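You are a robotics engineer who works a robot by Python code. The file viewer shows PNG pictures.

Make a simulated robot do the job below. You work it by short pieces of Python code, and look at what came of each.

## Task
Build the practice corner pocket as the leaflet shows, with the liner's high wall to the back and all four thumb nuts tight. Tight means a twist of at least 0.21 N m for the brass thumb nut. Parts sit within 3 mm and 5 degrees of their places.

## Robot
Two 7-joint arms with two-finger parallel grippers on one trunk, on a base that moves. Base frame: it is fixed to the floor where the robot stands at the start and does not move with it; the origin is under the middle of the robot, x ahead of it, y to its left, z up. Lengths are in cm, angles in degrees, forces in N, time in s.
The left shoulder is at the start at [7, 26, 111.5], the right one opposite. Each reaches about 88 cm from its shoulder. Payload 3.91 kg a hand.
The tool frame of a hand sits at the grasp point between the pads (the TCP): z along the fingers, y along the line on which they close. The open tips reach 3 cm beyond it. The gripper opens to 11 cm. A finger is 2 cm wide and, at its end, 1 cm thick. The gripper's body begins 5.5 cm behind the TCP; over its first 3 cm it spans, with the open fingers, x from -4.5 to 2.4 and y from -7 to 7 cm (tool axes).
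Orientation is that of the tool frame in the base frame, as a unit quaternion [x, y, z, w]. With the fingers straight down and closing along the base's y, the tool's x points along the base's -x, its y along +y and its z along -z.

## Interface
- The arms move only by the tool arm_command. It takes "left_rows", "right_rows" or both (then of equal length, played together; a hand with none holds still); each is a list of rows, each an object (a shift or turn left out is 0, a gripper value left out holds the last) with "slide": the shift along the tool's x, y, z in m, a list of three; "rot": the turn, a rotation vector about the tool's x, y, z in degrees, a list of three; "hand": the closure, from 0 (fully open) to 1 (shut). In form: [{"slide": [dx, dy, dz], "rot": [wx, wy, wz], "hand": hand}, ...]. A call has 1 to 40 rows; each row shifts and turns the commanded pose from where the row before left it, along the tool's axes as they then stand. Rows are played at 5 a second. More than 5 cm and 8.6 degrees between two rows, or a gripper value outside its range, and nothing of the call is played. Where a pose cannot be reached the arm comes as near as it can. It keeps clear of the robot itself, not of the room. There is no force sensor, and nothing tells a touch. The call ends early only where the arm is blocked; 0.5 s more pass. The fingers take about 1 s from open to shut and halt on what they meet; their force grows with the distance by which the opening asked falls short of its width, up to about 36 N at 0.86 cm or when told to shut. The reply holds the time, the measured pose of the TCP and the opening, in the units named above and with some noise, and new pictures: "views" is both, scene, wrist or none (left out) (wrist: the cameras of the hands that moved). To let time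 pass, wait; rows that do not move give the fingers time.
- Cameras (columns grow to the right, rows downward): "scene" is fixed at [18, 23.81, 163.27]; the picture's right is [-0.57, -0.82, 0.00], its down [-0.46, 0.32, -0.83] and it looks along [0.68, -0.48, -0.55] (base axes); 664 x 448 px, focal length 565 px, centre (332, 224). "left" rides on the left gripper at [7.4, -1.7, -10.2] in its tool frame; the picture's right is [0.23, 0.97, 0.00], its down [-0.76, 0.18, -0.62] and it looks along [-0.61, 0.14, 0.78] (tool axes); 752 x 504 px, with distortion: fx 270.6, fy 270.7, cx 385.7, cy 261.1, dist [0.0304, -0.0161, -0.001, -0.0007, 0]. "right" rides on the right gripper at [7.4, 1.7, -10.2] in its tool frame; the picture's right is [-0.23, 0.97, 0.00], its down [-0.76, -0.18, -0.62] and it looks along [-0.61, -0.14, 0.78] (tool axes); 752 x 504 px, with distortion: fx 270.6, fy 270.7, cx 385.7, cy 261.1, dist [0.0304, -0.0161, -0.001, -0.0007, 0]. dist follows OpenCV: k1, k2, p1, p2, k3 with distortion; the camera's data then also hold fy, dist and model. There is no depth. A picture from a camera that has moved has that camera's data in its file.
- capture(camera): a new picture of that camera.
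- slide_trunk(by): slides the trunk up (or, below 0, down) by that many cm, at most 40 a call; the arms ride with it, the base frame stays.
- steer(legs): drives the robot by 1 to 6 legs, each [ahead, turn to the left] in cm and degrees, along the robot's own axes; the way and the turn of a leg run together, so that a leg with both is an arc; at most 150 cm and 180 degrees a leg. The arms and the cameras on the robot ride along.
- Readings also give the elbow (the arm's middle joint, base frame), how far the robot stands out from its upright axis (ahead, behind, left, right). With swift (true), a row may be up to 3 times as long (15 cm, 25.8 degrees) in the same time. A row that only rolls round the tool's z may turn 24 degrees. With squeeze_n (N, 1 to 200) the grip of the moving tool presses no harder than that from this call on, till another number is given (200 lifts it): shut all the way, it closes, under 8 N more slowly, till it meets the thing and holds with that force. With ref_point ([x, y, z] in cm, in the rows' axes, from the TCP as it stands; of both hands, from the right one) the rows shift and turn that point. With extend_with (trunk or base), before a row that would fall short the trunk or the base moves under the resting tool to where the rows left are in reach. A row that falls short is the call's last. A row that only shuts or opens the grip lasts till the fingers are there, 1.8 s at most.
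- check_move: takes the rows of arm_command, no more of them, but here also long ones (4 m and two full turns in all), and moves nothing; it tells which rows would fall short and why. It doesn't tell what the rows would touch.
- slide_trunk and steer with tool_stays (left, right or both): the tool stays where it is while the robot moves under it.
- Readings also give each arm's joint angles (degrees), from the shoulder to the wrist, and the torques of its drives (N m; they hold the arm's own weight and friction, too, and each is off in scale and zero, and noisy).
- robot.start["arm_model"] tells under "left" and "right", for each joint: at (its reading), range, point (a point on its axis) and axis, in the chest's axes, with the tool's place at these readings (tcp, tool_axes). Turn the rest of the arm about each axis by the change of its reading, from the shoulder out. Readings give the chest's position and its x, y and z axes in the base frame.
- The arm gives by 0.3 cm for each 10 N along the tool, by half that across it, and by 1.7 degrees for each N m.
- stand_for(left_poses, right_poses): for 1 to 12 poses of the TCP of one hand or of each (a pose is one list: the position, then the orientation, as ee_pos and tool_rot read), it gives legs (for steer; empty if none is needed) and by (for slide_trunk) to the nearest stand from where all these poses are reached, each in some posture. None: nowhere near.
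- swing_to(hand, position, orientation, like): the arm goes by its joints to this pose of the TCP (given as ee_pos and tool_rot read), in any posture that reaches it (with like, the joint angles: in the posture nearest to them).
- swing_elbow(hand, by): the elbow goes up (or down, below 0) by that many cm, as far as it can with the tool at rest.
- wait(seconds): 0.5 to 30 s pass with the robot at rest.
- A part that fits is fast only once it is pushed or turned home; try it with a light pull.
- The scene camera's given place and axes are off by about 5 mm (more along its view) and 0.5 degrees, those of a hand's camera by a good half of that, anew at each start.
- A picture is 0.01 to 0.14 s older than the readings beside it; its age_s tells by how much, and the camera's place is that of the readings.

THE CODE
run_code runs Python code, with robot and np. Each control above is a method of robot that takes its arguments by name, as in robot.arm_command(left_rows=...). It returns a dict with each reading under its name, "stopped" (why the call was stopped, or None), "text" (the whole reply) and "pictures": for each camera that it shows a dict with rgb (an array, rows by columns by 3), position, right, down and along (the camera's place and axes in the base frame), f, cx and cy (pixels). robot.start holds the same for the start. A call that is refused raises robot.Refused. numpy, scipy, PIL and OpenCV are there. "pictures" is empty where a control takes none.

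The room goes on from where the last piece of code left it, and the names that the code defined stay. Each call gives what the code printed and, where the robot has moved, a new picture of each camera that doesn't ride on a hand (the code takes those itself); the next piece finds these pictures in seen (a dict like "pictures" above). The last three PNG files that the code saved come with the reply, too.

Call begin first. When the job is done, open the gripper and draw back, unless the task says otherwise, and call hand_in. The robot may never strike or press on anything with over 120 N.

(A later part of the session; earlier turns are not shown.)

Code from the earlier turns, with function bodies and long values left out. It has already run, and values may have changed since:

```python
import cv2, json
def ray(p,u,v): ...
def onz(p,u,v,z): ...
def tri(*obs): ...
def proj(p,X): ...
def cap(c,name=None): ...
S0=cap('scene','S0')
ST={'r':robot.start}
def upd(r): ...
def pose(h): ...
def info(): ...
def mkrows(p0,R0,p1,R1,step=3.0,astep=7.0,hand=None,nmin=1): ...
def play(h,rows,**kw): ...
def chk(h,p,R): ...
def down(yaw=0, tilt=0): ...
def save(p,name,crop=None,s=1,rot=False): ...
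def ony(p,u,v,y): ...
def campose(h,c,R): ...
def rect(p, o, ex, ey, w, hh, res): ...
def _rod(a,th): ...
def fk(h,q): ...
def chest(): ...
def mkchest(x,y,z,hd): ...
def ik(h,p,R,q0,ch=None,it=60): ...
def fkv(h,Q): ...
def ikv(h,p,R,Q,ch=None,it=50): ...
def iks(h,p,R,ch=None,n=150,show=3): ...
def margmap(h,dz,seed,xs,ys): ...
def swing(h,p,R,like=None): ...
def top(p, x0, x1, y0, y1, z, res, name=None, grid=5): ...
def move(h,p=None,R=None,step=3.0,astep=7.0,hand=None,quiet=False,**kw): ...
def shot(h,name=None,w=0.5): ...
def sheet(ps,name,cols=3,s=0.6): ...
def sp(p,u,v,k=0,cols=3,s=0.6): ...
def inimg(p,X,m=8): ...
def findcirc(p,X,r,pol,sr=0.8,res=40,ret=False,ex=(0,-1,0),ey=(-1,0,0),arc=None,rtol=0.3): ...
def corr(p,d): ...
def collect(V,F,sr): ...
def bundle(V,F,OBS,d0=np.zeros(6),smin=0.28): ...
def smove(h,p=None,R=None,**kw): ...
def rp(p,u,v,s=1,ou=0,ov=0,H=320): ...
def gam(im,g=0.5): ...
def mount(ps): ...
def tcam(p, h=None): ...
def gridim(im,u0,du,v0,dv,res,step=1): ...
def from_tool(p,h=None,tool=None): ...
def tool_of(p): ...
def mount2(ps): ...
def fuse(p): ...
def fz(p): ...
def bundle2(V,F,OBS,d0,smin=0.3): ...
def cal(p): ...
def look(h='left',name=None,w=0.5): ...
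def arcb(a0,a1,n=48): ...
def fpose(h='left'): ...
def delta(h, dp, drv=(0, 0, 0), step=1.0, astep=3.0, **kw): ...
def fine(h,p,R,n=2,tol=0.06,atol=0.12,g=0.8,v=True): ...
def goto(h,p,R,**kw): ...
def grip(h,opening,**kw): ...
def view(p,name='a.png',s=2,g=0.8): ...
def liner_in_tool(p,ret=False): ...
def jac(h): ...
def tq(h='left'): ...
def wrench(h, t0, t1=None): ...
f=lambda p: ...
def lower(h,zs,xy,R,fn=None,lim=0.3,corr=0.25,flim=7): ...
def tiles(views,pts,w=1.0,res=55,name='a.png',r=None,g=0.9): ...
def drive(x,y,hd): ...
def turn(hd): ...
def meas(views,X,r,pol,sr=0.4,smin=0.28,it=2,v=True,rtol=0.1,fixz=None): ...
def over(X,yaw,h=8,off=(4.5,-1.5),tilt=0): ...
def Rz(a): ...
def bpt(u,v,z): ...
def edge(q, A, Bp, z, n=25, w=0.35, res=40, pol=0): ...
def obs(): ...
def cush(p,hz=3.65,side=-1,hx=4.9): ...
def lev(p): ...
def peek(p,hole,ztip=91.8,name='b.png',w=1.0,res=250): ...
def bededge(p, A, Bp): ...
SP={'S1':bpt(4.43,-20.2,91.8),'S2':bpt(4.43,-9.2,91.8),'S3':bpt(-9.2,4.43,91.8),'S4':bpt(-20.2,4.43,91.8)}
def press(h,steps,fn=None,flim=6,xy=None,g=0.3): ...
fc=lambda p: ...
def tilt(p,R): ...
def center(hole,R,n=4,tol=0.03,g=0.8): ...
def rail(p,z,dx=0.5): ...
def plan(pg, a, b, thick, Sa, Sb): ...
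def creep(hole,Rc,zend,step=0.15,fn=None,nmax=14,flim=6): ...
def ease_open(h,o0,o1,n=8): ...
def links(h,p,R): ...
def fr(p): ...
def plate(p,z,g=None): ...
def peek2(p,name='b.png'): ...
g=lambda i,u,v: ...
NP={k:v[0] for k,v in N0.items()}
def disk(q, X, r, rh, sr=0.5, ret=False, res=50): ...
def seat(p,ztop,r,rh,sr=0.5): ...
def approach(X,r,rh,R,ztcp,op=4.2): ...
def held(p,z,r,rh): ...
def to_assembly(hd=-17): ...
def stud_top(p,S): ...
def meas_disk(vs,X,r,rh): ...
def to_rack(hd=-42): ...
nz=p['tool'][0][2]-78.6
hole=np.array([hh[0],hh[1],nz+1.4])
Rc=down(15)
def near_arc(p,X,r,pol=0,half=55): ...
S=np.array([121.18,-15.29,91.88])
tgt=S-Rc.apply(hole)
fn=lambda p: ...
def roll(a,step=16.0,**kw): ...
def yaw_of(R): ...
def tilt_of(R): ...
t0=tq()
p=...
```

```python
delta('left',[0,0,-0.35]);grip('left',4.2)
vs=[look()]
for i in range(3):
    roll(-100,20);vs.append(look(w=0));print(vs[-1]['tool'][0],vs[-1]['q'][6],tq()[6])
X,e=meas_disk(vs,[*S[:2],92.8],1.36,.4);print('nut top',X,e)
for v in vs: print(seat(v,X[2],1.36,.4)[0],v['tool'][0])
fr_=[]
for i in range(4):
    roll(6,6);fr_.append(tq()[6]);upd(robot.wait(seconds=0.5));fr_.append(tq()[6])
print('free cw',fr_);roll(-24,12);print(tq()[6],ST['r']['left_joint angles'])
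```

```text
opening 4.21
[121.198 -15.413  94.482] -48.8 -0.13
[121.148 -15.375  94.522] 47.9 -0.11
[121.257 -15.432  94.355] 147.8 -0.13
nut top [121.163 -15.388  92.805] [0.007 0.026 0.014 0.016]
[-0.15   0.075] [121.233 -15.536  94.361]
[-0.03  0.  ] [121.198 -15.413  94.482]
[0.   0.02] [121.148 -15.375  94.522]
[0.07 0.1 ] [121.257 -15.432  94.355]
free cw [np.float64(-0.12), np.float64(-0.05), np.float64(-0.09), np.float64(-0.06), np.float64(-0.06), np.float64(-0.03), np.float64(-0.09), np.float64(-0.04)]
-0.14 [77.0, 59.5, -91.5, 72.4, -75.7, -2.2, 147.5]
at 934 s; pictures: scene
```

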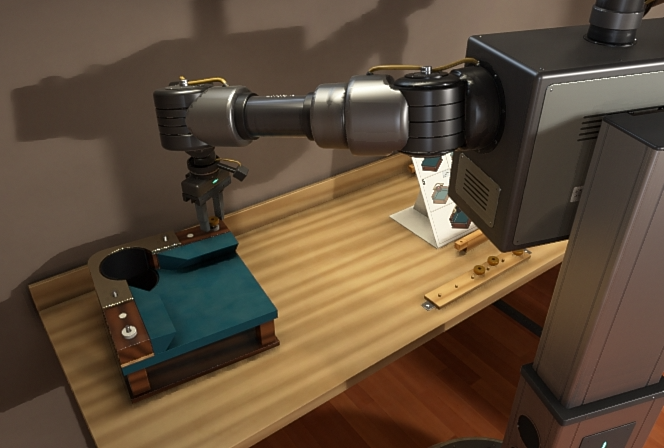

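```python
def recenter(ztop,ztcp,n=4,tol=0.05):
    for i in range(n+1):
        p=look(w=0);d,M,im=seat(p,ztop,1.36,.4,0.35);dz=ztcp-p['tool'][0][2];tl=tilt_of(p['tool'][1])
        if i==n or (np.abs(d).max()<tol and abs(dz)<0.12 and np.abs(tl).max()<0.35): break
        delta('left',M@[*(d*0.7),0]+[0,0,dz*0.7],[*(-tl*0.5*(np.abs(tl)>0.2)),0])
    return p,d
def gripq(o):
    upd(robot.arm_command(left_rows=[{'hand':float(1-o/11)}]));upd(robot.wait(seconds=0.5));return ST['r']['left_opening']
def stroke(ztop,ask=2.3,pitch=0.125,chunk=24,lim=-0.27,qend=-140):
    p,d=recenter(ztop,max(ztop+1.8,94.2));gripq(3.1);o=gripq(ask);log=[];z0=p['tool'][0][2];tot=0;hit=False
    while ST['r']['left_joint angles'][6]-chunk>qend-15:
        play('left',[{'rot':[0,0,chunk/2],'slide':[0,0,pitch/100*chunk/2/360]}]*2);tot+=chunk;log.append(tq()[6])
        if log[-1]<lim: hit=True;break
    print('d',d.round(2),'open',o,ST['r']['left_opening'],'turned',tot,'T7',np.array(log).round(2),'z',z0.round(2),pose('left')[0])
    return hit
def rewind(ztop,qstart=145):
    gripq(4.2);vs=[look(w=0)];a=qstart-ST['r']['left_joint angles'][6];n=max(1,int(np.ceil(a/110)))
    for i in range(n): roll(-a/n,20);vs.append(look(w=0))
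    if a<100: return ztop
    X,e=meas_disk(vs,[*S[:2],ztop],1.36,.4);print('  nut top',X,e.round(2),ST['r']['left_joint angles']);return X[2]
zt=92.8
for k in range(2):
    hit=stroke(zt)
    if hit: break
    zt=rewind(zt-0.1)
```

```text
d [0.01 0.04] open 2.7 2.7 turned 312 T7 [-0.14 -0.15 -0.1  -0.13 -0.06 -0.11 -0.13 -0.04 -0.15 -0.15 -0.08 -0.12 -0.13] z 94.64 [121.16 -15.39  94.54]
  nut top [121.185 -15.37   92.715] [0.05 0.02 0.06 0.03] [84.6, 59.5, -102.8, 75.0, -72.5, 1.7, 137.7]
d [-0.05 -0.08] open 2.72 2.56 turned 288 T7 [-0.11 -0.15 -0.13 -0.07 -0.14 -0.1  -0.09 -0.15 -0.05 -0.01 -0.16 -0.13] z 94.49 [121.1  -15.16  94.49]
  nut top [121.142 -15.244  92.571] [0.07 0.06 0.01 0.03] [76.2, 59.6, -90.5, 72.7, -76.1, -3.0, 135.4]
at 977 s; pictures: scene
```

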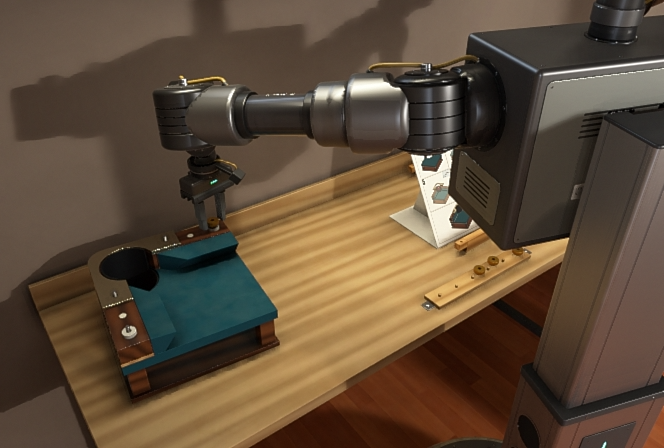

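```python
def shift_scene(box,Sref=S0):
    Sn=cap('scene');a=cv2.cvtColor(Sref['rgb'],cv2.COLOR_RGB2GRAY).astype(np.float32);b=cv2.cvtColor(Sn['rgb'],cv2.COLOR_RGB2GRAY).astype(np.float32)
    x0,y0,x1,y1=box;W=np.eye(2,3,dtype=np.float32)
    cc,W=cv2.findTransformECC(a[y0:y1,x0:x1],b[y0:y1,x0:x1],W,cv2.MOTION_TRANSLATION,(3,100,1e-5));return W[:,2],round(cc,3)
def base_check():
    for nm,bx in [('base FL',(112,372,160,408)),('base FR',(255,305,292,355)),('bench corner',(20,278,60,320)),('rack end',(418,296,440,316))]:
        try: print(nm,shift_scene(bx))
        except Exception as e: print(nm,'fail')
base_check()
```

```text
base FL (array([0.153, 0.746], dtype=float32), 0.979)
base FR (array([-0.171, -0.001], dtype=float32), 0.989)
bench corner (array([0.236, 0.373], dtype=float32), 0.922)
rack end (array([0.375, 0.317], dtype=float32), 0.804)
at 977 s; pictures: none, as the robot has not moved
```

```python
Sref=cap('scene')
for k in range(3):
    hit=stroke(zt)
    if hit: break
    zt=rewind(zt-0.1)
print(hit,ST['r']['left_joint angles']);p=look();save(p,'a.png',(300,140,470,280),6,True)
for bx in [(112,372,160,408),(255,305,292,355)]: print(shift_scene(bx,Sref))
```

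```text
d [-0.02  0.04] open 2.72 2.71 turned 288 T7 [-0.04 -0.15 -0.08 -0.15 -0.15 -0.12 -0.05 -0.13 -0.15 -0.15 -0.14 -0.06] z 94.3 [121.16 -15.32  94.22]
  nut top [121.165 -15.382  92.493] [0.06 0.05 0.02 0.05] [83.6, 59.6, -100.5, 74.7, -73.8, 1.0, 138.3]
d [0.01 0.04] open 2.67 2.67 turned 288 T7 [-0.17 -0.15 -0.12 -0.05 -0.03 -0.08 -0.03 -0.14 -0.17 -0.19 -0.27 -0.28] z 94.33 [121.25 -15.24  94.36]
True [103.8, 54.8, -138.0, 80.5, -55.1, 13.4, -138.5]
(array([-0.035,  0.017], dtype=float32), 1.0)
(array([ 0.036, -0.119], dtype=float32), 0.997)
at 1016 s; pictures: scene, a.png
```

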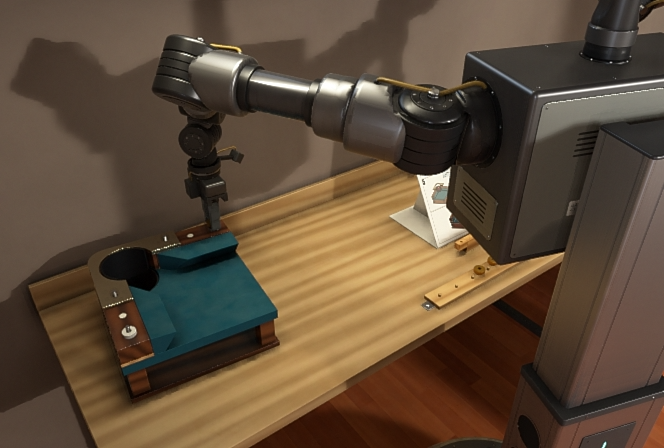

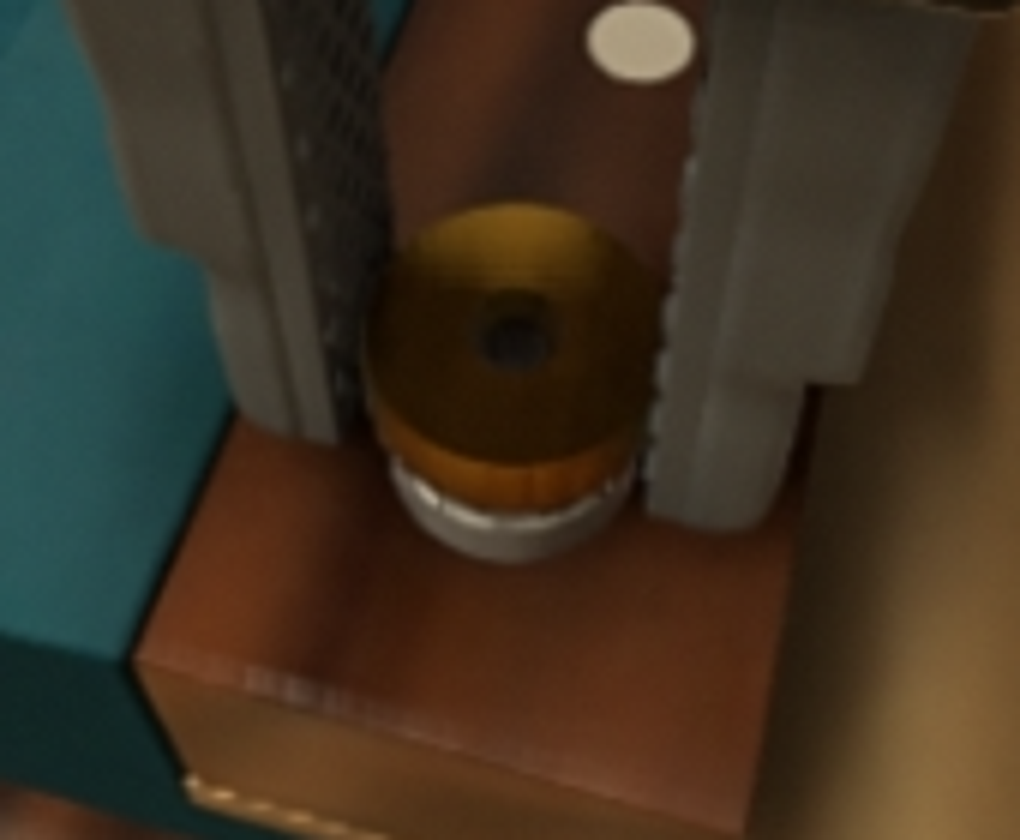

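```python
zt=rewind(zt-0.1,qstart=60)
def tighten(ztop,target=-0.52,ask=1.5,step=5,nmax=30):
    p,d=recenter(ztop,max(ztop+1.8,94.15),n=6,tol=0.04);gripq(3.1);o=gripq(ask);p0=look(w=0);log=[tq()[6]];tot=0
    for i in range(nmax):
        roll(step,step);tot+=step;log.append(tq()[6])
        if log[-1]<target: break
    hold=[]
    for i in range(3): upd(robot.wait(seconds=0.5));hold.append(tq()[6])
    p1=look(w=0)
    print('d',d.round(2),'open',o,ST['r']['left_opening'],'turned',tot,'T7',np.array(log).round(2),'hold',hold,'q7',p1['q'][6])
    return p0,p1
p0,p1=tighten(zt,nmax=16)
sheet([gam(x['rgb'][170:260,335:435][::-1,::-1],0.6) for x in (p0,p1)],'a.png',2,7)
```

```text
nut top [121.158 -15.328  92.419] [0.09 0.04 0.07] [85.8, 60.0, -102.8, 76.0, -73.6, 1.7, 50.1]
d [0.   0.02] open 2.58 2.51 turned 80 T7 [-0.06 -0.01 -0.33 -0.36 -0.39 -0.22 -0.4  -0.41 -0.41 -0.43 -0.46 -0.43 -0.51 -0.49 -0.49 -0.52 -0.6 ] hold [np.float64(-0.36), np.float64(-0.3), np.float64(-0.23)] q7 -27.6
at 1035 s; pictures: scene, a.png
```

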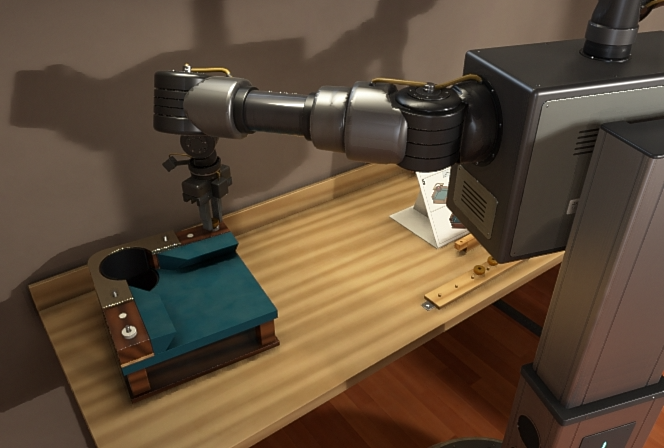

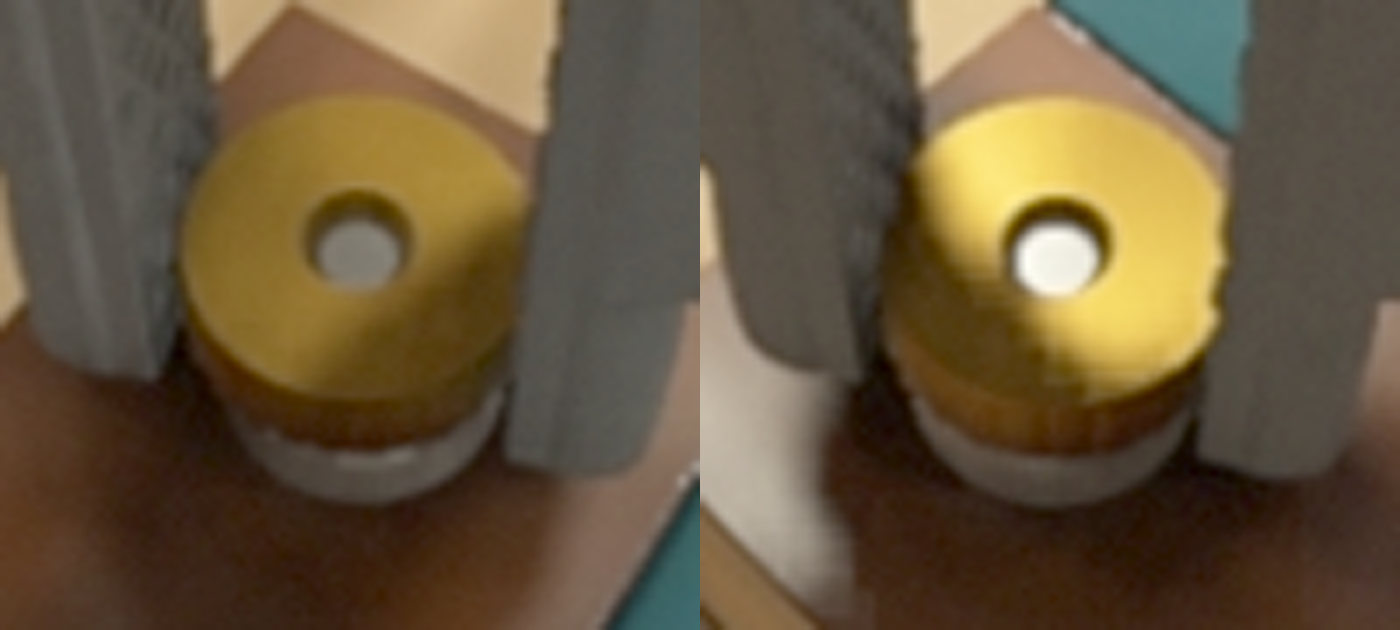

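```python
gripq(4.2);delta('left',[0,0,7],step=1.5)
def pick_nut(key,yaw=-270):
    R=down(yaw);smove('left',[NP[key][0]+1,NP[key][1]+1,90],down(-225))
    p,im0,im=approach(NP[key],1.36,0.4,R,80.42,op=4.2)
    p=look();d=seat(p,78.6,1.36,.4)[0];print('final',d);assert np.abs(d).max()<0.15
    gripq(3.1);print(gripq(2.0))
    p=look();nz=p['tool'][0][2]-78.6;print(p['tool'][0],tilt(p,R),nz,held(p,nz,1.36,.4))
    delta('left',[0,0,1.2],step=0.4);p=look();print(held(p,nz,1.36,.4))
    delta('left',[0,0,7],step=2);p=look();hh=held(p,nz,1.36,.4);print(hh);assert np.abs(hh[:2]).max()<0.25
    sheet([im0,im],'b.png',2,1.0);view(p,'a.png')
    return nz,hh
to_rack()
nz,hh=pick_nut('N2')
```

```text
[102.0, 59.6, -116.1, 130.3, -74.3, -5.2, 16.0]
left [109.53 -49.18 108.02] [0.999, -0.036, -0.002, -0.002] open 4.19 q [102.1, 59.6, -116.0, 130.3, -74.3, -5.0, 16.1] elb [115.68, -27.89, 141.45]
right [ 64.24 -98.64 117.19] [0.67, 0.743, 0.001, 0.004] open 11.01 q [124.0, 45.6, -124.5, 140.9, -66.5, 7.6, -137.7] elb [45.6, -111.37, 152.72]
t 1046.4 base [56.52, -51.91, -41.7] chest [56.34, -51.69, 138.22] out [45.3, 28.4, 64.8, 59.0] stopped None
opening 4.19
at [ 85.298 -66.537  83.291] err [0.006 0.024 0.191] ang [ 0.186 -0.126  0.105]
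above [-0.02  0.01]
[ 85.269 -66.475  80.866] [ 0.01 -0.05] [ 0.32 -0.24  0.16]
[ 85.298 -66.649  80.499] [-0.1   0.03] [ 0.18 -0.21  0.14]
[ 85.25  -66.555  80.486] [ 0.01 -0.01] [ 0.12 -0.2   0.14]
final [ 0.03 -0.01]
2.54
[ 85.276 -66.526  80.415] [ 0.23  0.17 -0.04] 1.8146175758649008 [0.02  0.02  1.815]
[0.    0.025 1.815]
[0.01  0.03  1.815]
at 1065 s; pictures: scene, b.png, a.png
```

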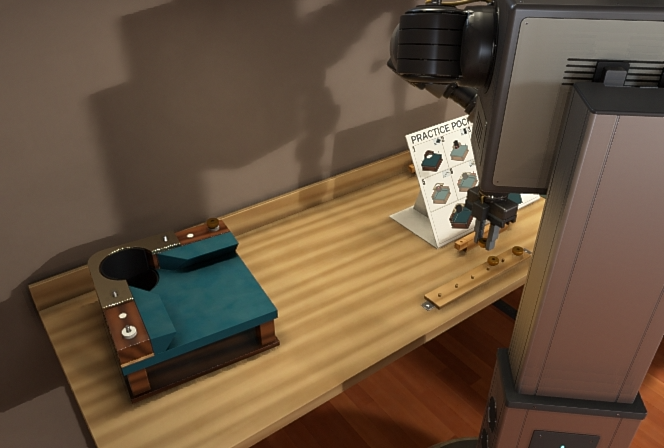

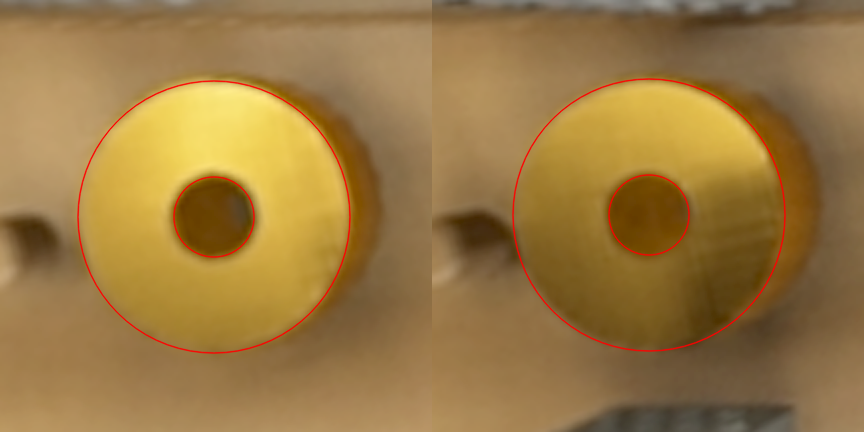

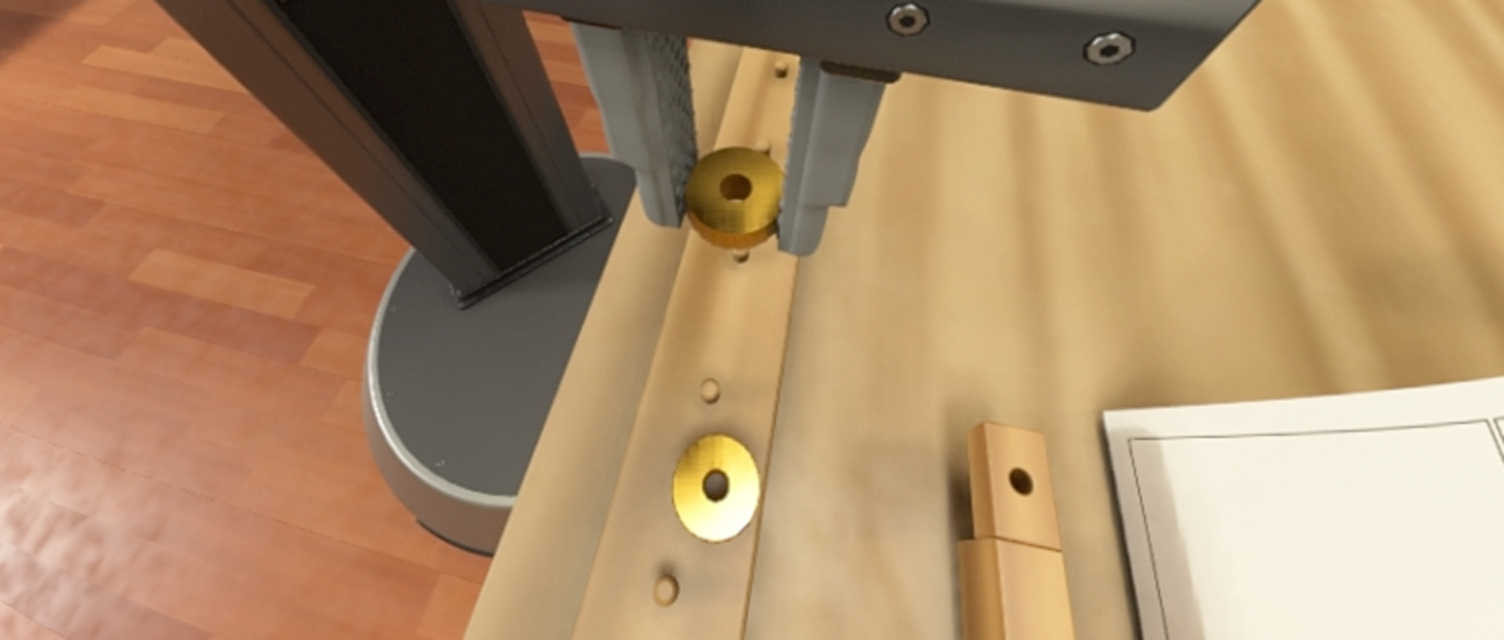

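```python
def present(key,hd):
    global S,hole,Rc,tgt
    to_assembly(hd);S=SP[key].copy();hole=np.array([hh[0],hh[1],nz+1.4])
    smove('left',S+[0,0,8],down(-170));res=[];ims=[]
    for yaw in [-170,-100,-30]:
        smove('left',S+[0,0,7.6],down(yaw));p=look();C,s,im=stud_top(p,S);res.append([*(C-S)[:2],s]);ims.append(cv2.resize(im,(240,240)))
    yaw=-30+(138-p['q'][6]);Rc=down(yaw);smove('left',S+[0,0,7.6],Rc);p=look();C,s,im=stud_top(p,S);res.append([*(C-S)[:2],s]);ims.append(cv2.resize(im,(240,240)))
    res=np.array(res);print(res,yaw,p['q']);sheet([gam(i,.7) for i in ims],'b.png',4,1.0)
    return res
res=present('S2',-22)
```

```text
left [ 98.99 -32.21 104.22] [0.997, 0.081, 0.001, 0.0] open 2.54 q [96.9, 55.8, -120.7, 140.9, -70.8, -16.7, 22.7] elb [105.4, -11.53, 138.71]
right [ 79.45 -93.37 117.34] [0.534, 0.846, 0.001, 0.003] open 11.01 q [125.1, 45.7, -124.2, 141.0, -66.7, 8.9, -137.6] elb [65.65, -110.92, 152.26]
t 1071.6 base [56.39, -51.92, -21.9] chest [56.32, -51.69, 137.57] out [42.6, 28.4, 63.5, 59.1] stopped None
[[ 0.022 -0.011  0.222]
 [ 0.059 -0.002  0.208]
 [-0.393 -0.058  0.185]
 [-0.342 -0.126  0.162]] 34.400000000000006 [87.8, 72.2, -101.7, 63.1, -77.5, 5.3, 137.9]
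at 1086 s; pictures: scene, b.png
```

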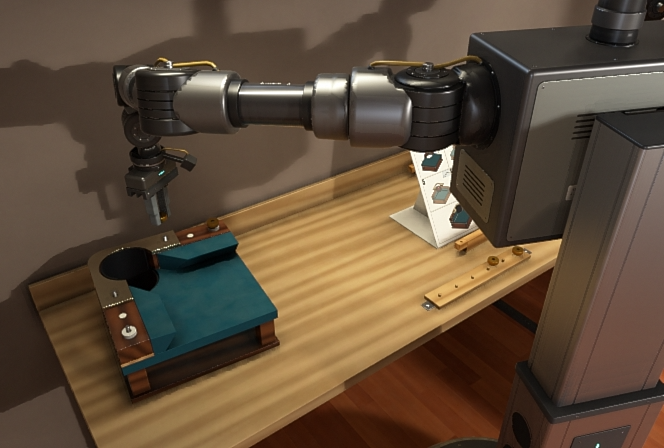

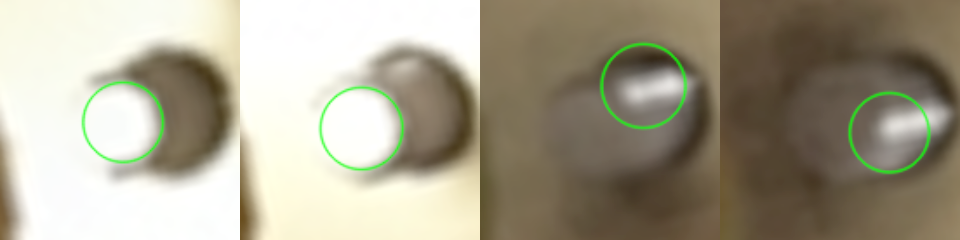

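```python
def land():
    global tgt
    tgt=S-Rc.apply(hole)
    for dz,st in [(2.0,1.0),(1.0,0.7),(0.3,0.5)]:
        t,R=fpose();delta('left',(tgt+[0,0,dz]-t)*[.6,.6,1],np.degrees((Rc*R.inv()).as_rotvec())*0.5,step=st)
    fine('left',tgt+[0,0,0.3],Rc,n=3,tol=0.07,atol=0.4,g=0.6)
    t0=tq();zc=fpose()[0][2];fz_=[]
    for i in range(10):
        delta('left',[0,0,-0.12]);zc-=0.12;p=look(w=0);w=wrench('left',t0);t=p['tool'][0]
        print(t-tgt,'lag',round(t[2]-zc,2),w.round(1),held(p,nz,1.36,.4)[:2])
        if (w[2]+0.4*abs(w[0])<-4.5 and t[2]-zc>0.12) or t[2]-zc>0.33: break
    return p
S[:2]+=[0.02,0];p=land();save(p,'a.png',(300,140,470,280),5,True)
```

```text
at [122.378  -4.24   95.494] err [0.09  0.159 0.099] ang [-0.125  0.516 -0.009]
[0.026 0.158 0.251] lag -0.03 [-2.5 -0.1 -1.7 -0.1 -0.8  0. ] [0.035 0.045]
[0.023 0.179 0.242] lag 0.08 [-0.1  0.3 -2.9 -0.3 -0.1 -0. ] [0.04  0.045]
[0.031 0.17  0.237] lag 0.2 [ 1.2  0.9 -6.  -0.4  0.1 -0. ] [0.035 0.05 ]
at 1091 s; pictures: scene, a.png
```

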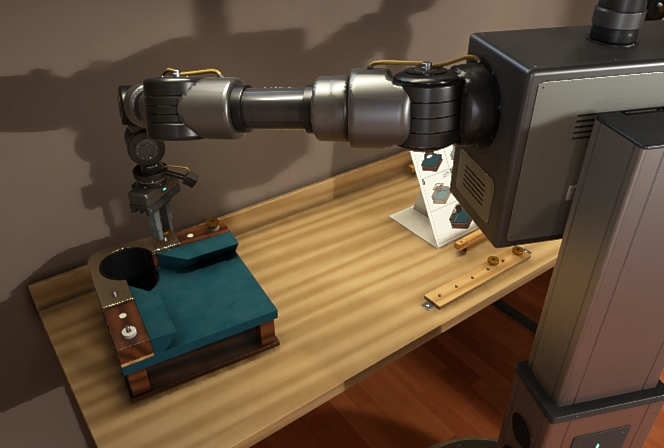

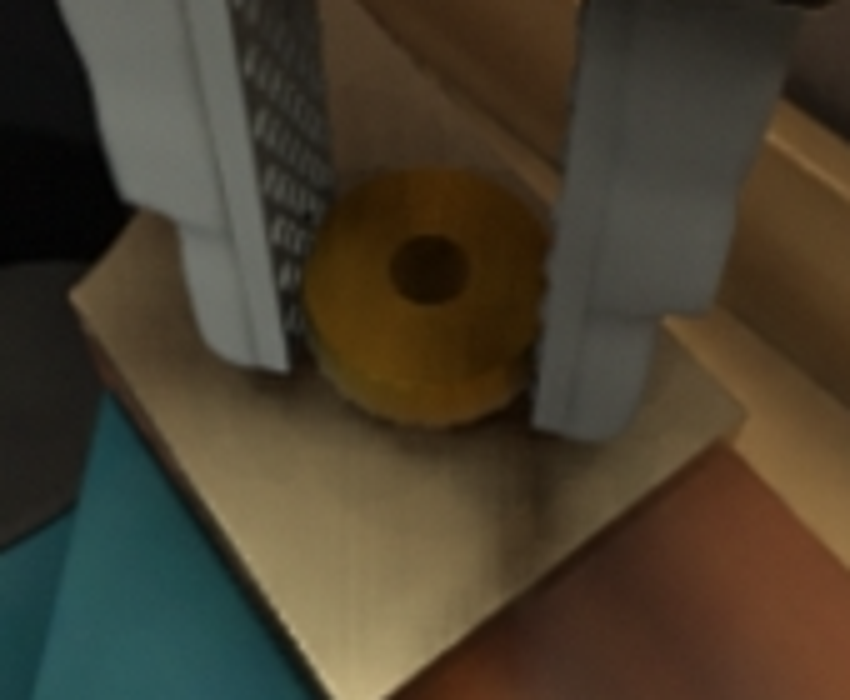

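```python
def align(tol=0.07,n=8):
    for i in range(n):
        t,R=fpose();e=(tgt-t)[:2];tl=tilt_of(R)
        if np.linalg.norm(e)<tol and np.abs(tl).max()<0.45: break
        delta('left',[*(0.55*e),0],[*(-tl*0.4*(np.abs(tl)>0.3)),0])
    return t
def land2():
    t=align();t0=tq();zc=t[2]
    for i in range(12):
        delta('left',[0,0,-0.13]);zc-=0.13;p=look(w=0);w=wrench('left',t0);t=p['tool'][0]
        print(t-tgt,'lag',round(t[2]-zc,2),w.round(1),held(p,nz,1.36,.4)[:2])
        if (w[2]+0.4*abs(w[0])<-4.5 and t[2]-zc>0.12) or t[2]-zc>0.33: break
        if t[2]-tgt[2]>0.25 and np.linalg.norm((t-tgt)[:2])>0.1: align()
    return p
delta('left',[0,0,0.45]);print(fpose()[0]-tgt);p=land2()
```

```text
[-0.105  0.172  0.487]
[0.211 0.007 0.303] lag -0.07 [ 2.2  0.8 -1.4 -0.2  0.6  0. ] [0.035 0.04 ]
[ 0.008 -0.065  0.2  ] lag -0.05 [-3.5 -0.8 -0.1  0.  -0.9 -0.1] [0.04 0.04]
[-0.087 -0.07   0.003] lag -0.11 [ 2.9  0.7 -2.1 -0.2  0.7 -0. ] [0.04 0.04]
[-0.062 -0.054 -0.027] lag -0.01 [ 3.8  1.4 -2.  -0.4  1.  -0.1] [0.04 0.04]
[-0.049  0.051 -0.18 ] lag -0.04 [ 5.2  1.5 -1.3 -0.3  1.4 -0. ] [0.035 0.045]
[-0.037  0.075 -0.282] lag -0.01 [ 1.1 -0.3  0.6 -0.4 -0.   0. ] [0.035 0.045]
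[-0.046  0.08  -0.279] lag 0.12 [-1.7 -2.2 -1.8 -0.2 -0.3  0. ] [0.04  0.045]
[-0.046  0.075 -0.283] lag 0.25 [ 4.5  0.2 -5.8 -0.5  1.3 -0.1] [0.04 0.04]
[-0.046  0.079 -0.279] lag 0.38 [ 4.   0.7 -9.1 -0.6  0.8 -0. ] [0.04  0.045]
at 1098 s; pictures: scene
```

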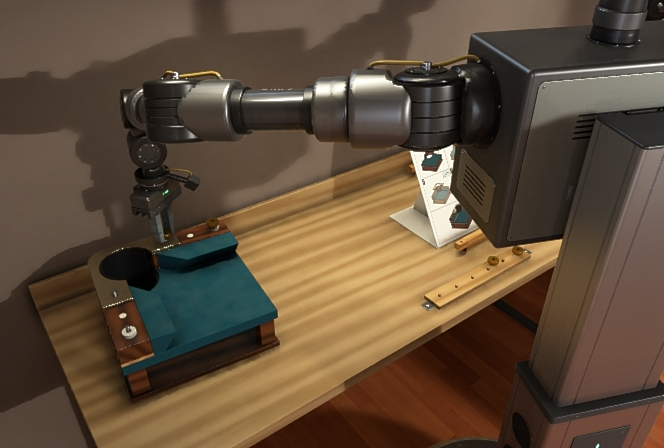

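```python
def first_stroke():
    delta('left',[0,0,0.08])
    for i in range(6):
        if ST['r']['left_joint angles'][6]<-110: break
        roll(48,12);p=look(w=0);t,R=p['tool']
        print(t,tilt_of(R).round(2),'q7',p['q'][6],'T7',tq()[6],held(p,nz,1.36,.4)[:2],p['open'])
    t0=tq();z0=t[2]
    for i in range(3):
        delta('left',[0,0,0.15]);p=look(w=0);w=wrench('left',t0);print('pull',p['tool'][0],w.round(1),held(p,nz,1.36,.4)[:2])
    ok=p['tool'][0][2]-z0<0.22 and w[2]>6
    delta('left',[0,0,-0.35]);return ok
print(first_stroke())
```

```text
[122.201  -4.343  94.778] [-0.09 -0.22] q7 92.6 T7 -0.16 [0.045 0.02 ] 2.54
[122.216  -4.336  94.668] [-0.24 -0.02] q7 45.7 T7 -0.13 [0.045 0.035] 2.54
[122.284  -4.338  94.753] [-0.18  0.08] q7 1.6 T7 -0.14 [0.03 0.02] 2.54
[122.244  -4.376  94.604] [-0.09 -0.07] q7 -48.3 T7 -0.05 [0.06 0.02] 2.54
[122.195  -4.317  94.632] [0.01 0.02] q7 -94.2 T7 -0.14 [0.08  0.015] 2.54
[122.251  -4.363  94.563] [ 0.01 -0.03] q7 -142.9 T7 -0.11 [0.07 0.01] 2.54
pull [122.253  -4.363  94.56 ] [-0.7  2.3  4.8 -0.  -0.8  0. ] [0.07  0.005]
pull [122.288  -4.358  94.567] [-1.7  1.3 11.1  0.4 -1.5  0.1] [0.07 0.01]
pull [122.286  -4.358  94.567] [-2.2  2.4 14.9  0.2 -1.8  0.1] [0.07 0.02]
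True
at 1108 s; pictures: scene
```

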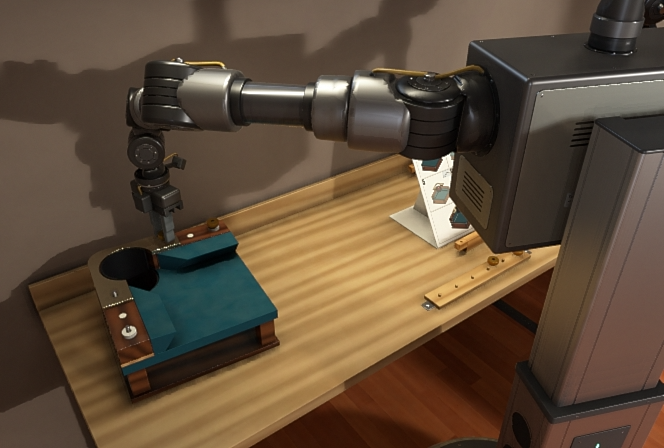

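```python
def rundown(zt,n=6):
    for k in range(n):
        zt=rewind(zt)
        if stroke(zt): return True,zt
        zt-=0.1
    return False,zt
hit,zt=rundown(92.8);print(hit,zt)
for bx in [(112,372,160,408),(255,305,292,355)]: print(shift_scene(bx,Sref))
```

```text
nut top [122.227  -4.347  92.755] [0.06 0.07 0.05 0.07] [69.4, 70.0, -80.8, 57.3, -77.6, -0.4, 133.1]
d [ 0.04 -0.03] open 2.73 2.71 turned 288 T7 [-0.11 -0.16 -0.12 -0.1  -0.15 -0.13 -0.08 -0.09 -0.14 -0.14 -0.16 -0.16] z 94.6 [122.24  -4.36  94.53]
  nut top [122.233  -4.357  92.66 ] [0.05 0.04 0.01 0.03] [62.5, 69.2, -70.5, 55.5, -79.1, -4.2, 132.6]
d [-0.03 -0.02] open 2.66 2.65 turned 288 T7 [-0.13 -0.11 -0.07 -0.14 -0.11 -0.09 -0.18 -0.08 -0.13 -0.14 -0.05 -0.13] z 94.48 [122.15  -4.19  94.53]
  nut top [122.238  -4.402  92.493] [0.01 0.04 0.04 0.05] [65.2, 69.4, -73.9, 55.8, -79.1, -3.0, 133.1]
d [-0.01  0.  ] open 2.67 2.54 turned 288 T7 [-0.14 -0.09 -0.12 -0.14 -0.05 -0.15 -0.13 -0.14 -0.15 -0.12 -0.1  -0.12] z 94.39 [122.24  -4.53  94.35]
  nut top [122.193  -4.357  92.461] [0.06 0.05 0.03 0.04] [62.4, 69.0, -70.1, 54.8, -79.5, -4.3, 132.8]
d [0.04 0.08] open 2.73 2.73 turned 288 T7 [-0.11 -0.09 -0.12 -0.04 -0.14 -0.06 -0.15 -0.14 -0.14 -0.14 -0.12 -0.11] z 94.23 [122.16  -4.32  94.17]
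  nut top [122.223  -4.376  92.388] [0.06 0.01 0.02 0.05] [63.0, 69.0, -71.2, 55.2, -79.1, -4.1, 134.7]
d [-0.   -0.04] open 2.62 2.63 turned 48 T7 [-0.23 -0.31] z 94.27 [122.14  -4.34  94.32]
True 92.38800007171885
(array([0.052, 0.004], dtype=float32), 0.999)
(array([0.018, 0.074], dtype=float32), 0.998)
at 1196 s; pictures: scene
```

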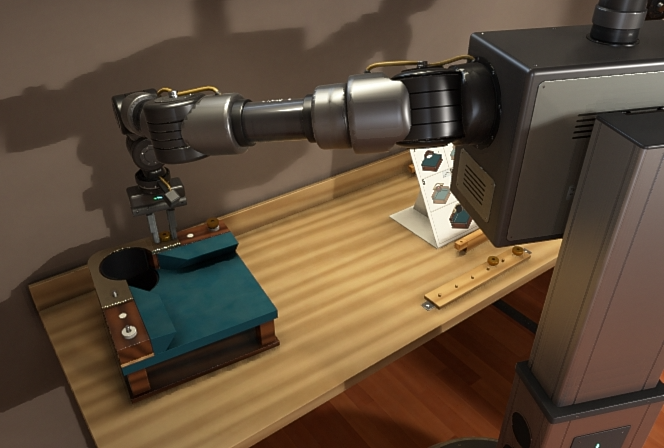

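```python
gripq(4.2)
p0,p1=tighten(92.37,target=-0.50,nmax=26)
sheet([gam(x['rgb'][170:260,335:435][::-1,::-1],0.6) for x in (p0,p1)],'a.png',2,5)
```

```text
d [-0.02  0.03] open 2.62 2.62 turned 60 T7 [-0.09 -0.24 -0.33 -0.36 -0.37 -0.39 -0.29 -0.46 -0.39 -0.3  -0.44 -0.47 -0.52] hold [np.float64(-0.35), np.float64(-0.33), np.float64(-0.26)] q7 30.6
at 1209 s; pictures: scene, a.png
```

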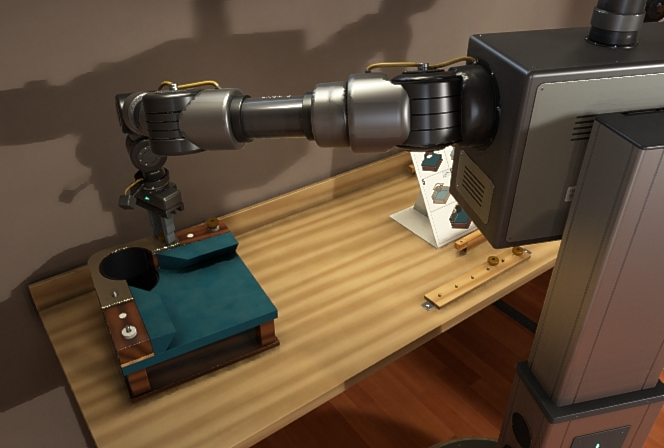

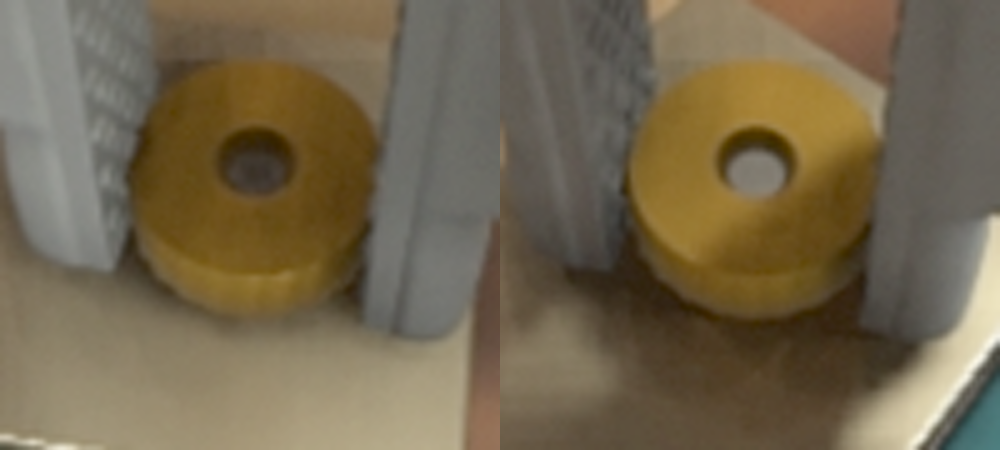

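```python
gripq(4.2);delta('left',[0,0,7],step=1.5);print(ST['r']['left_joint angles'])
to_rack()
nz,hh=pick_nut('N3')
```

```text
[89.6, 72.7, -99.4, 63.4, -81.0, 4.5, 33.3]
[102.1, 66.8, -115.3, 133.6, -76.3, -6.1, 16.8]
left [109.31 -46.15 108.22] [1.0, -0.003, -0.001, 0.001] open 4.21 q [103.9, 66.7, -116.8, 133.8, -76.0, -5.6, 17.1] elb [114.34, -23.91, 140.94]
right [ 63.58 -98.83 117.91] [0.675, 0.738, 0.002, 0.002] open 11.01 q [125.6, 45.8, -124.1, 141.0, -66.8, 9.5, -137.6] elb [44.38, -110.79, 153.14]
t 1220.3 base [56.58, -51.55, -42.2] chest [56.33, -51.81, 137.95] out [42.6, 28.4, 67.0, 59.2] stopped None
opening 4.21
at [ 85.942 -71.996  83.177] err [0.045 0.051 0.077] ang [0.009 0.153 0.027]
above [0.015 0.075]
[ 85.886 -72.152  81.021] [-0.02  0.02] [-0.04  0.2  -0.01]
[ 85.948 -72.118  80.396] [0.02 0.03] [0.   0.13 0.05]
final [0.045 0.025]
2.71
[ 85.893 -72.021  80.575] [-0.1  -0.09 -0.05] 1.9750307200293946 [-0.035  0.03   1.975]
[-0.04   0.025  1.975]
[-0.04   0.02   1.975]
at 1238 s; pictures: scene, b.png, a.png
```

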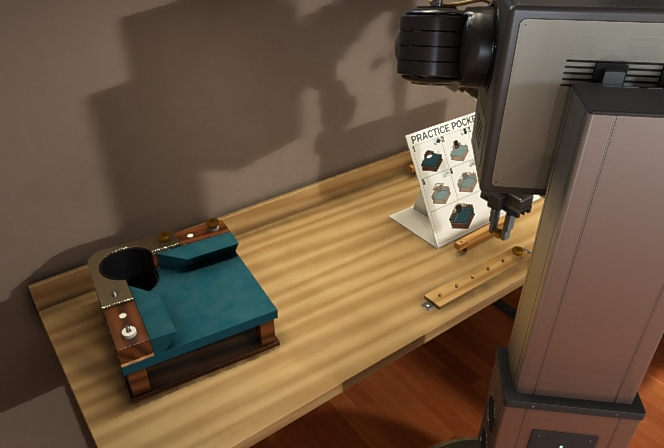

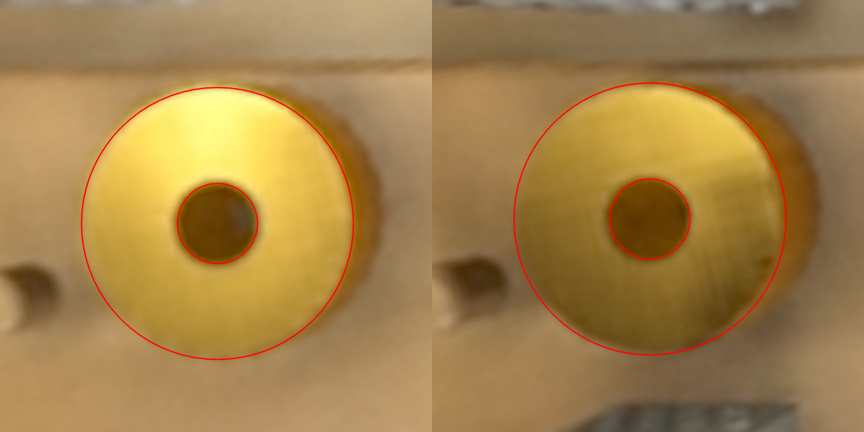

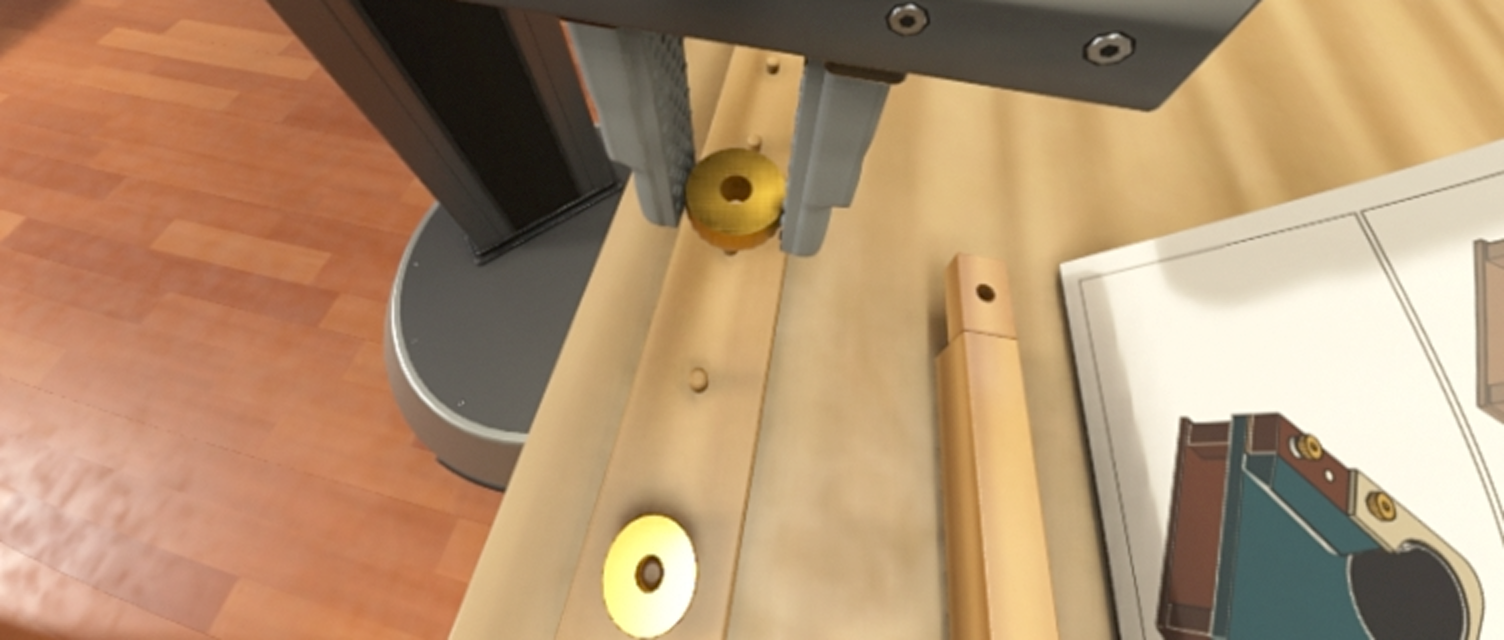

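```python
nz=1.88;hh=held(look(),nz,1.36,.4);print(hh)
t,R=pose('right');c,C=chest();t2=t+C@[4,0,7];print(chk('right',t2,R));smove('right',t2,R)
def present(key,hd,fwd=0):
    global S,hole,Rc,tgt
    to_assembly(hd)
    if fwd: delta('left',[0,0,3],step=2);upd(robot.steer(legs=[[fwd,0]]));info()
    S=SP[key].copy();hole=np.array([hh[0],hh[1],nz+1.4])
    smove('left',S+[0,0,8],down(-170));res=[];ims=[]
    for yaw in [-170,-100,-30]:
        smove('left',S+[0,0,7.6],down(yaw));p=look();C,s,im=stud_top(p,S);res.append([*(C-S)[:2],s]);ims.append(cv2.resize(im,(240,240)))
    yaw=-30+(138-p['q'][6]);Rc=down(yaw);smove('left',S+[0,0,7.6],Rc);p=look();C,s,im=stud_top(p,S);res.append([*(C-S)[:2],s]);ims.append(cv2.resize(im,(240,240)))
    res=np.array(res);print(res,yaw,p['q']);sheet([gam(i,.7) for i in ims],'b.png',4,1.0)
    return res
res=present('S3',12,10)
```

```text
[0.02  0.005 1.88 ]
every row is in reach
left [ 82.07 -12.78 103.67] [0.933, 0.359, 0.0, -0.001] open 2.71 q [95.5, 56.6, -119.4, 141.6, -71.5, -17.2, 23.8] elb [76.75, 8.51, 138.0]
right [101.75 -74.52 124.9 ] [0.284, 0.959, 0.003, 0.002] open 11.01 q [134.6, 44.2, -121.5, 130.7, -70.9, 24.0, -145.6] elb [92.87, -96.97, 156.43]
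t 1248.1 base [56.34, -51.87, 9.7] chest [56.23, -51.65, 137.28] out [46.6, 28.4, 63.7, 58.3] stopped None
left [ 91.99 -11.4  101.48] [0.933, 0.359, 0.001, 0.0] open 2.71 q [116.3, 48.8, -143.8, 143.9, -55.6, -14.7, 24.7] elb [88.57, 7.83, 141.52]
right [111.54 -72.91 119.68] [0.284, 0.959, 0.003, 0.002] open 11.01 q [134.6, 44.2, -121.4, 130.7, -71.0, 24.1, -145.6] elb [103.04, -95.09, 150.91]
t 1252.9 base [66.27, -50.08, 9.2] chest [66.06, -50.2, 131.96] out [46.3, 28.4, 61.2, 58.3] stopped None
[[ 0.016 -0.068  0.279]
 [ 0.145 -0.018  0.164]
 [ 0.104 -0.034  0.201]
 [-0.05  -0.405  0.179]] 37.8 [94.4, 55.7, -112.1, 75.3, -72.8, 7.1, 138.2]
at 1267 s; pictures: scene, b.png
```

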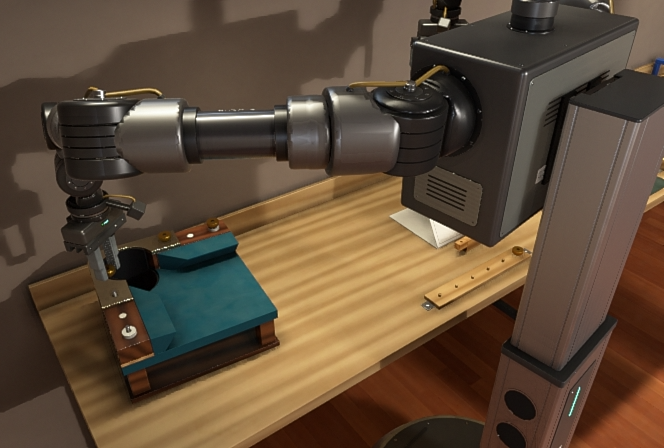

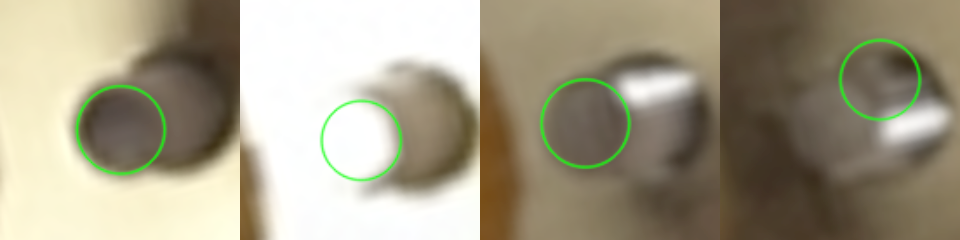

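```python
print(S,hole,Rc.as_quat())
info()
```

```text
[109.974  10.487  91.88 ] [0.02  0.005 3.28 ] [-0.324  0.946  0.     0.   ]
left [109.97  10.53  99.49] [-0.322, 0.947, -0.001, -0.001] open 2.71 q [94.4, 55.7, -112.1, 75.3, -72.8, 7.1, 138.2] elb [87.23, 9.92, 132.67]
right [111.7  -72.85 119.68] [0.284, 0.959, 0.002, 0.001] open 11.01 q [134.1, 44.4, -120.9, 130.7, -71.4, 23.9, -145.6] elb [103.11, -95.28, 151.13]
t 1266.7 base [66.26, -50.08, 9.2] chest [66.32, -50.03, 132.05] out [58.1, 28.4, 63.1, 58.4] stopped None
at 1267 s; pictures: none, as the robot has not moved
```

```python
S[:2]+=[0.07,-0.04]
tgt=S-Rc.apply(hole)
print(tgt)
for dz,st in [(2.0,1.0),(1.0,0.7),(0.5,0.5)]:
    t,R=fpose();delta('left',(tgt+[0,0,dz]-t)*[.6,.6,1],np.degrees((Rc*R.inv()).as_rotvec())*0.5,step=st)
p=land2()
view(p,'a.png')
```

```text
[110.063  10.455  95.16 ]
[-0.062 -0.093  0.319] lag 0.06 [ 2.9  0.4 -2.5 -0.   0.6 -0. ] [0.04 0.04]
[-0.001 -0.029  0.12 ] lag -0.01 [ 0.6  0.3 -1.5 -0.1 -0.   0.1] [0.04  0.035]
[0.034 0.025 0.108] lag 0.11 [ 5.4  2.6 -3.6 -0.6  1.2 -0.1] [0.04  0.035]
[-0.118  0.045 -0.071] lag 0.06 [ 5.9  3.3 -2.7 -0.6  1.4 -0.1] [0.03 0.04]
[-0.059  0.03  -0.308] lag -0.05 [ 6.3  2.  -2.5 -0.5  1.  -0. ] [0.04  0.035]
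[-0.013  0.025 -0.325] lag 0.07 [ 8.5  2.9 -4.2 -0.6  1.3 -0.1] [0.07  0.025]
[-0.013  0.023 -0.327] lag 0.2 [ 9.8  4.1 -6.8 -0.7  1.3 -0.1] [0.065 0.035]
[-0.047 -0.054 -0.333] lag 0.32 [  9.1   2.4 -11.3  -0.6   1.1  -0.1] [0.07  0.025]
at 1276 s; pictures: scene, a.png
```

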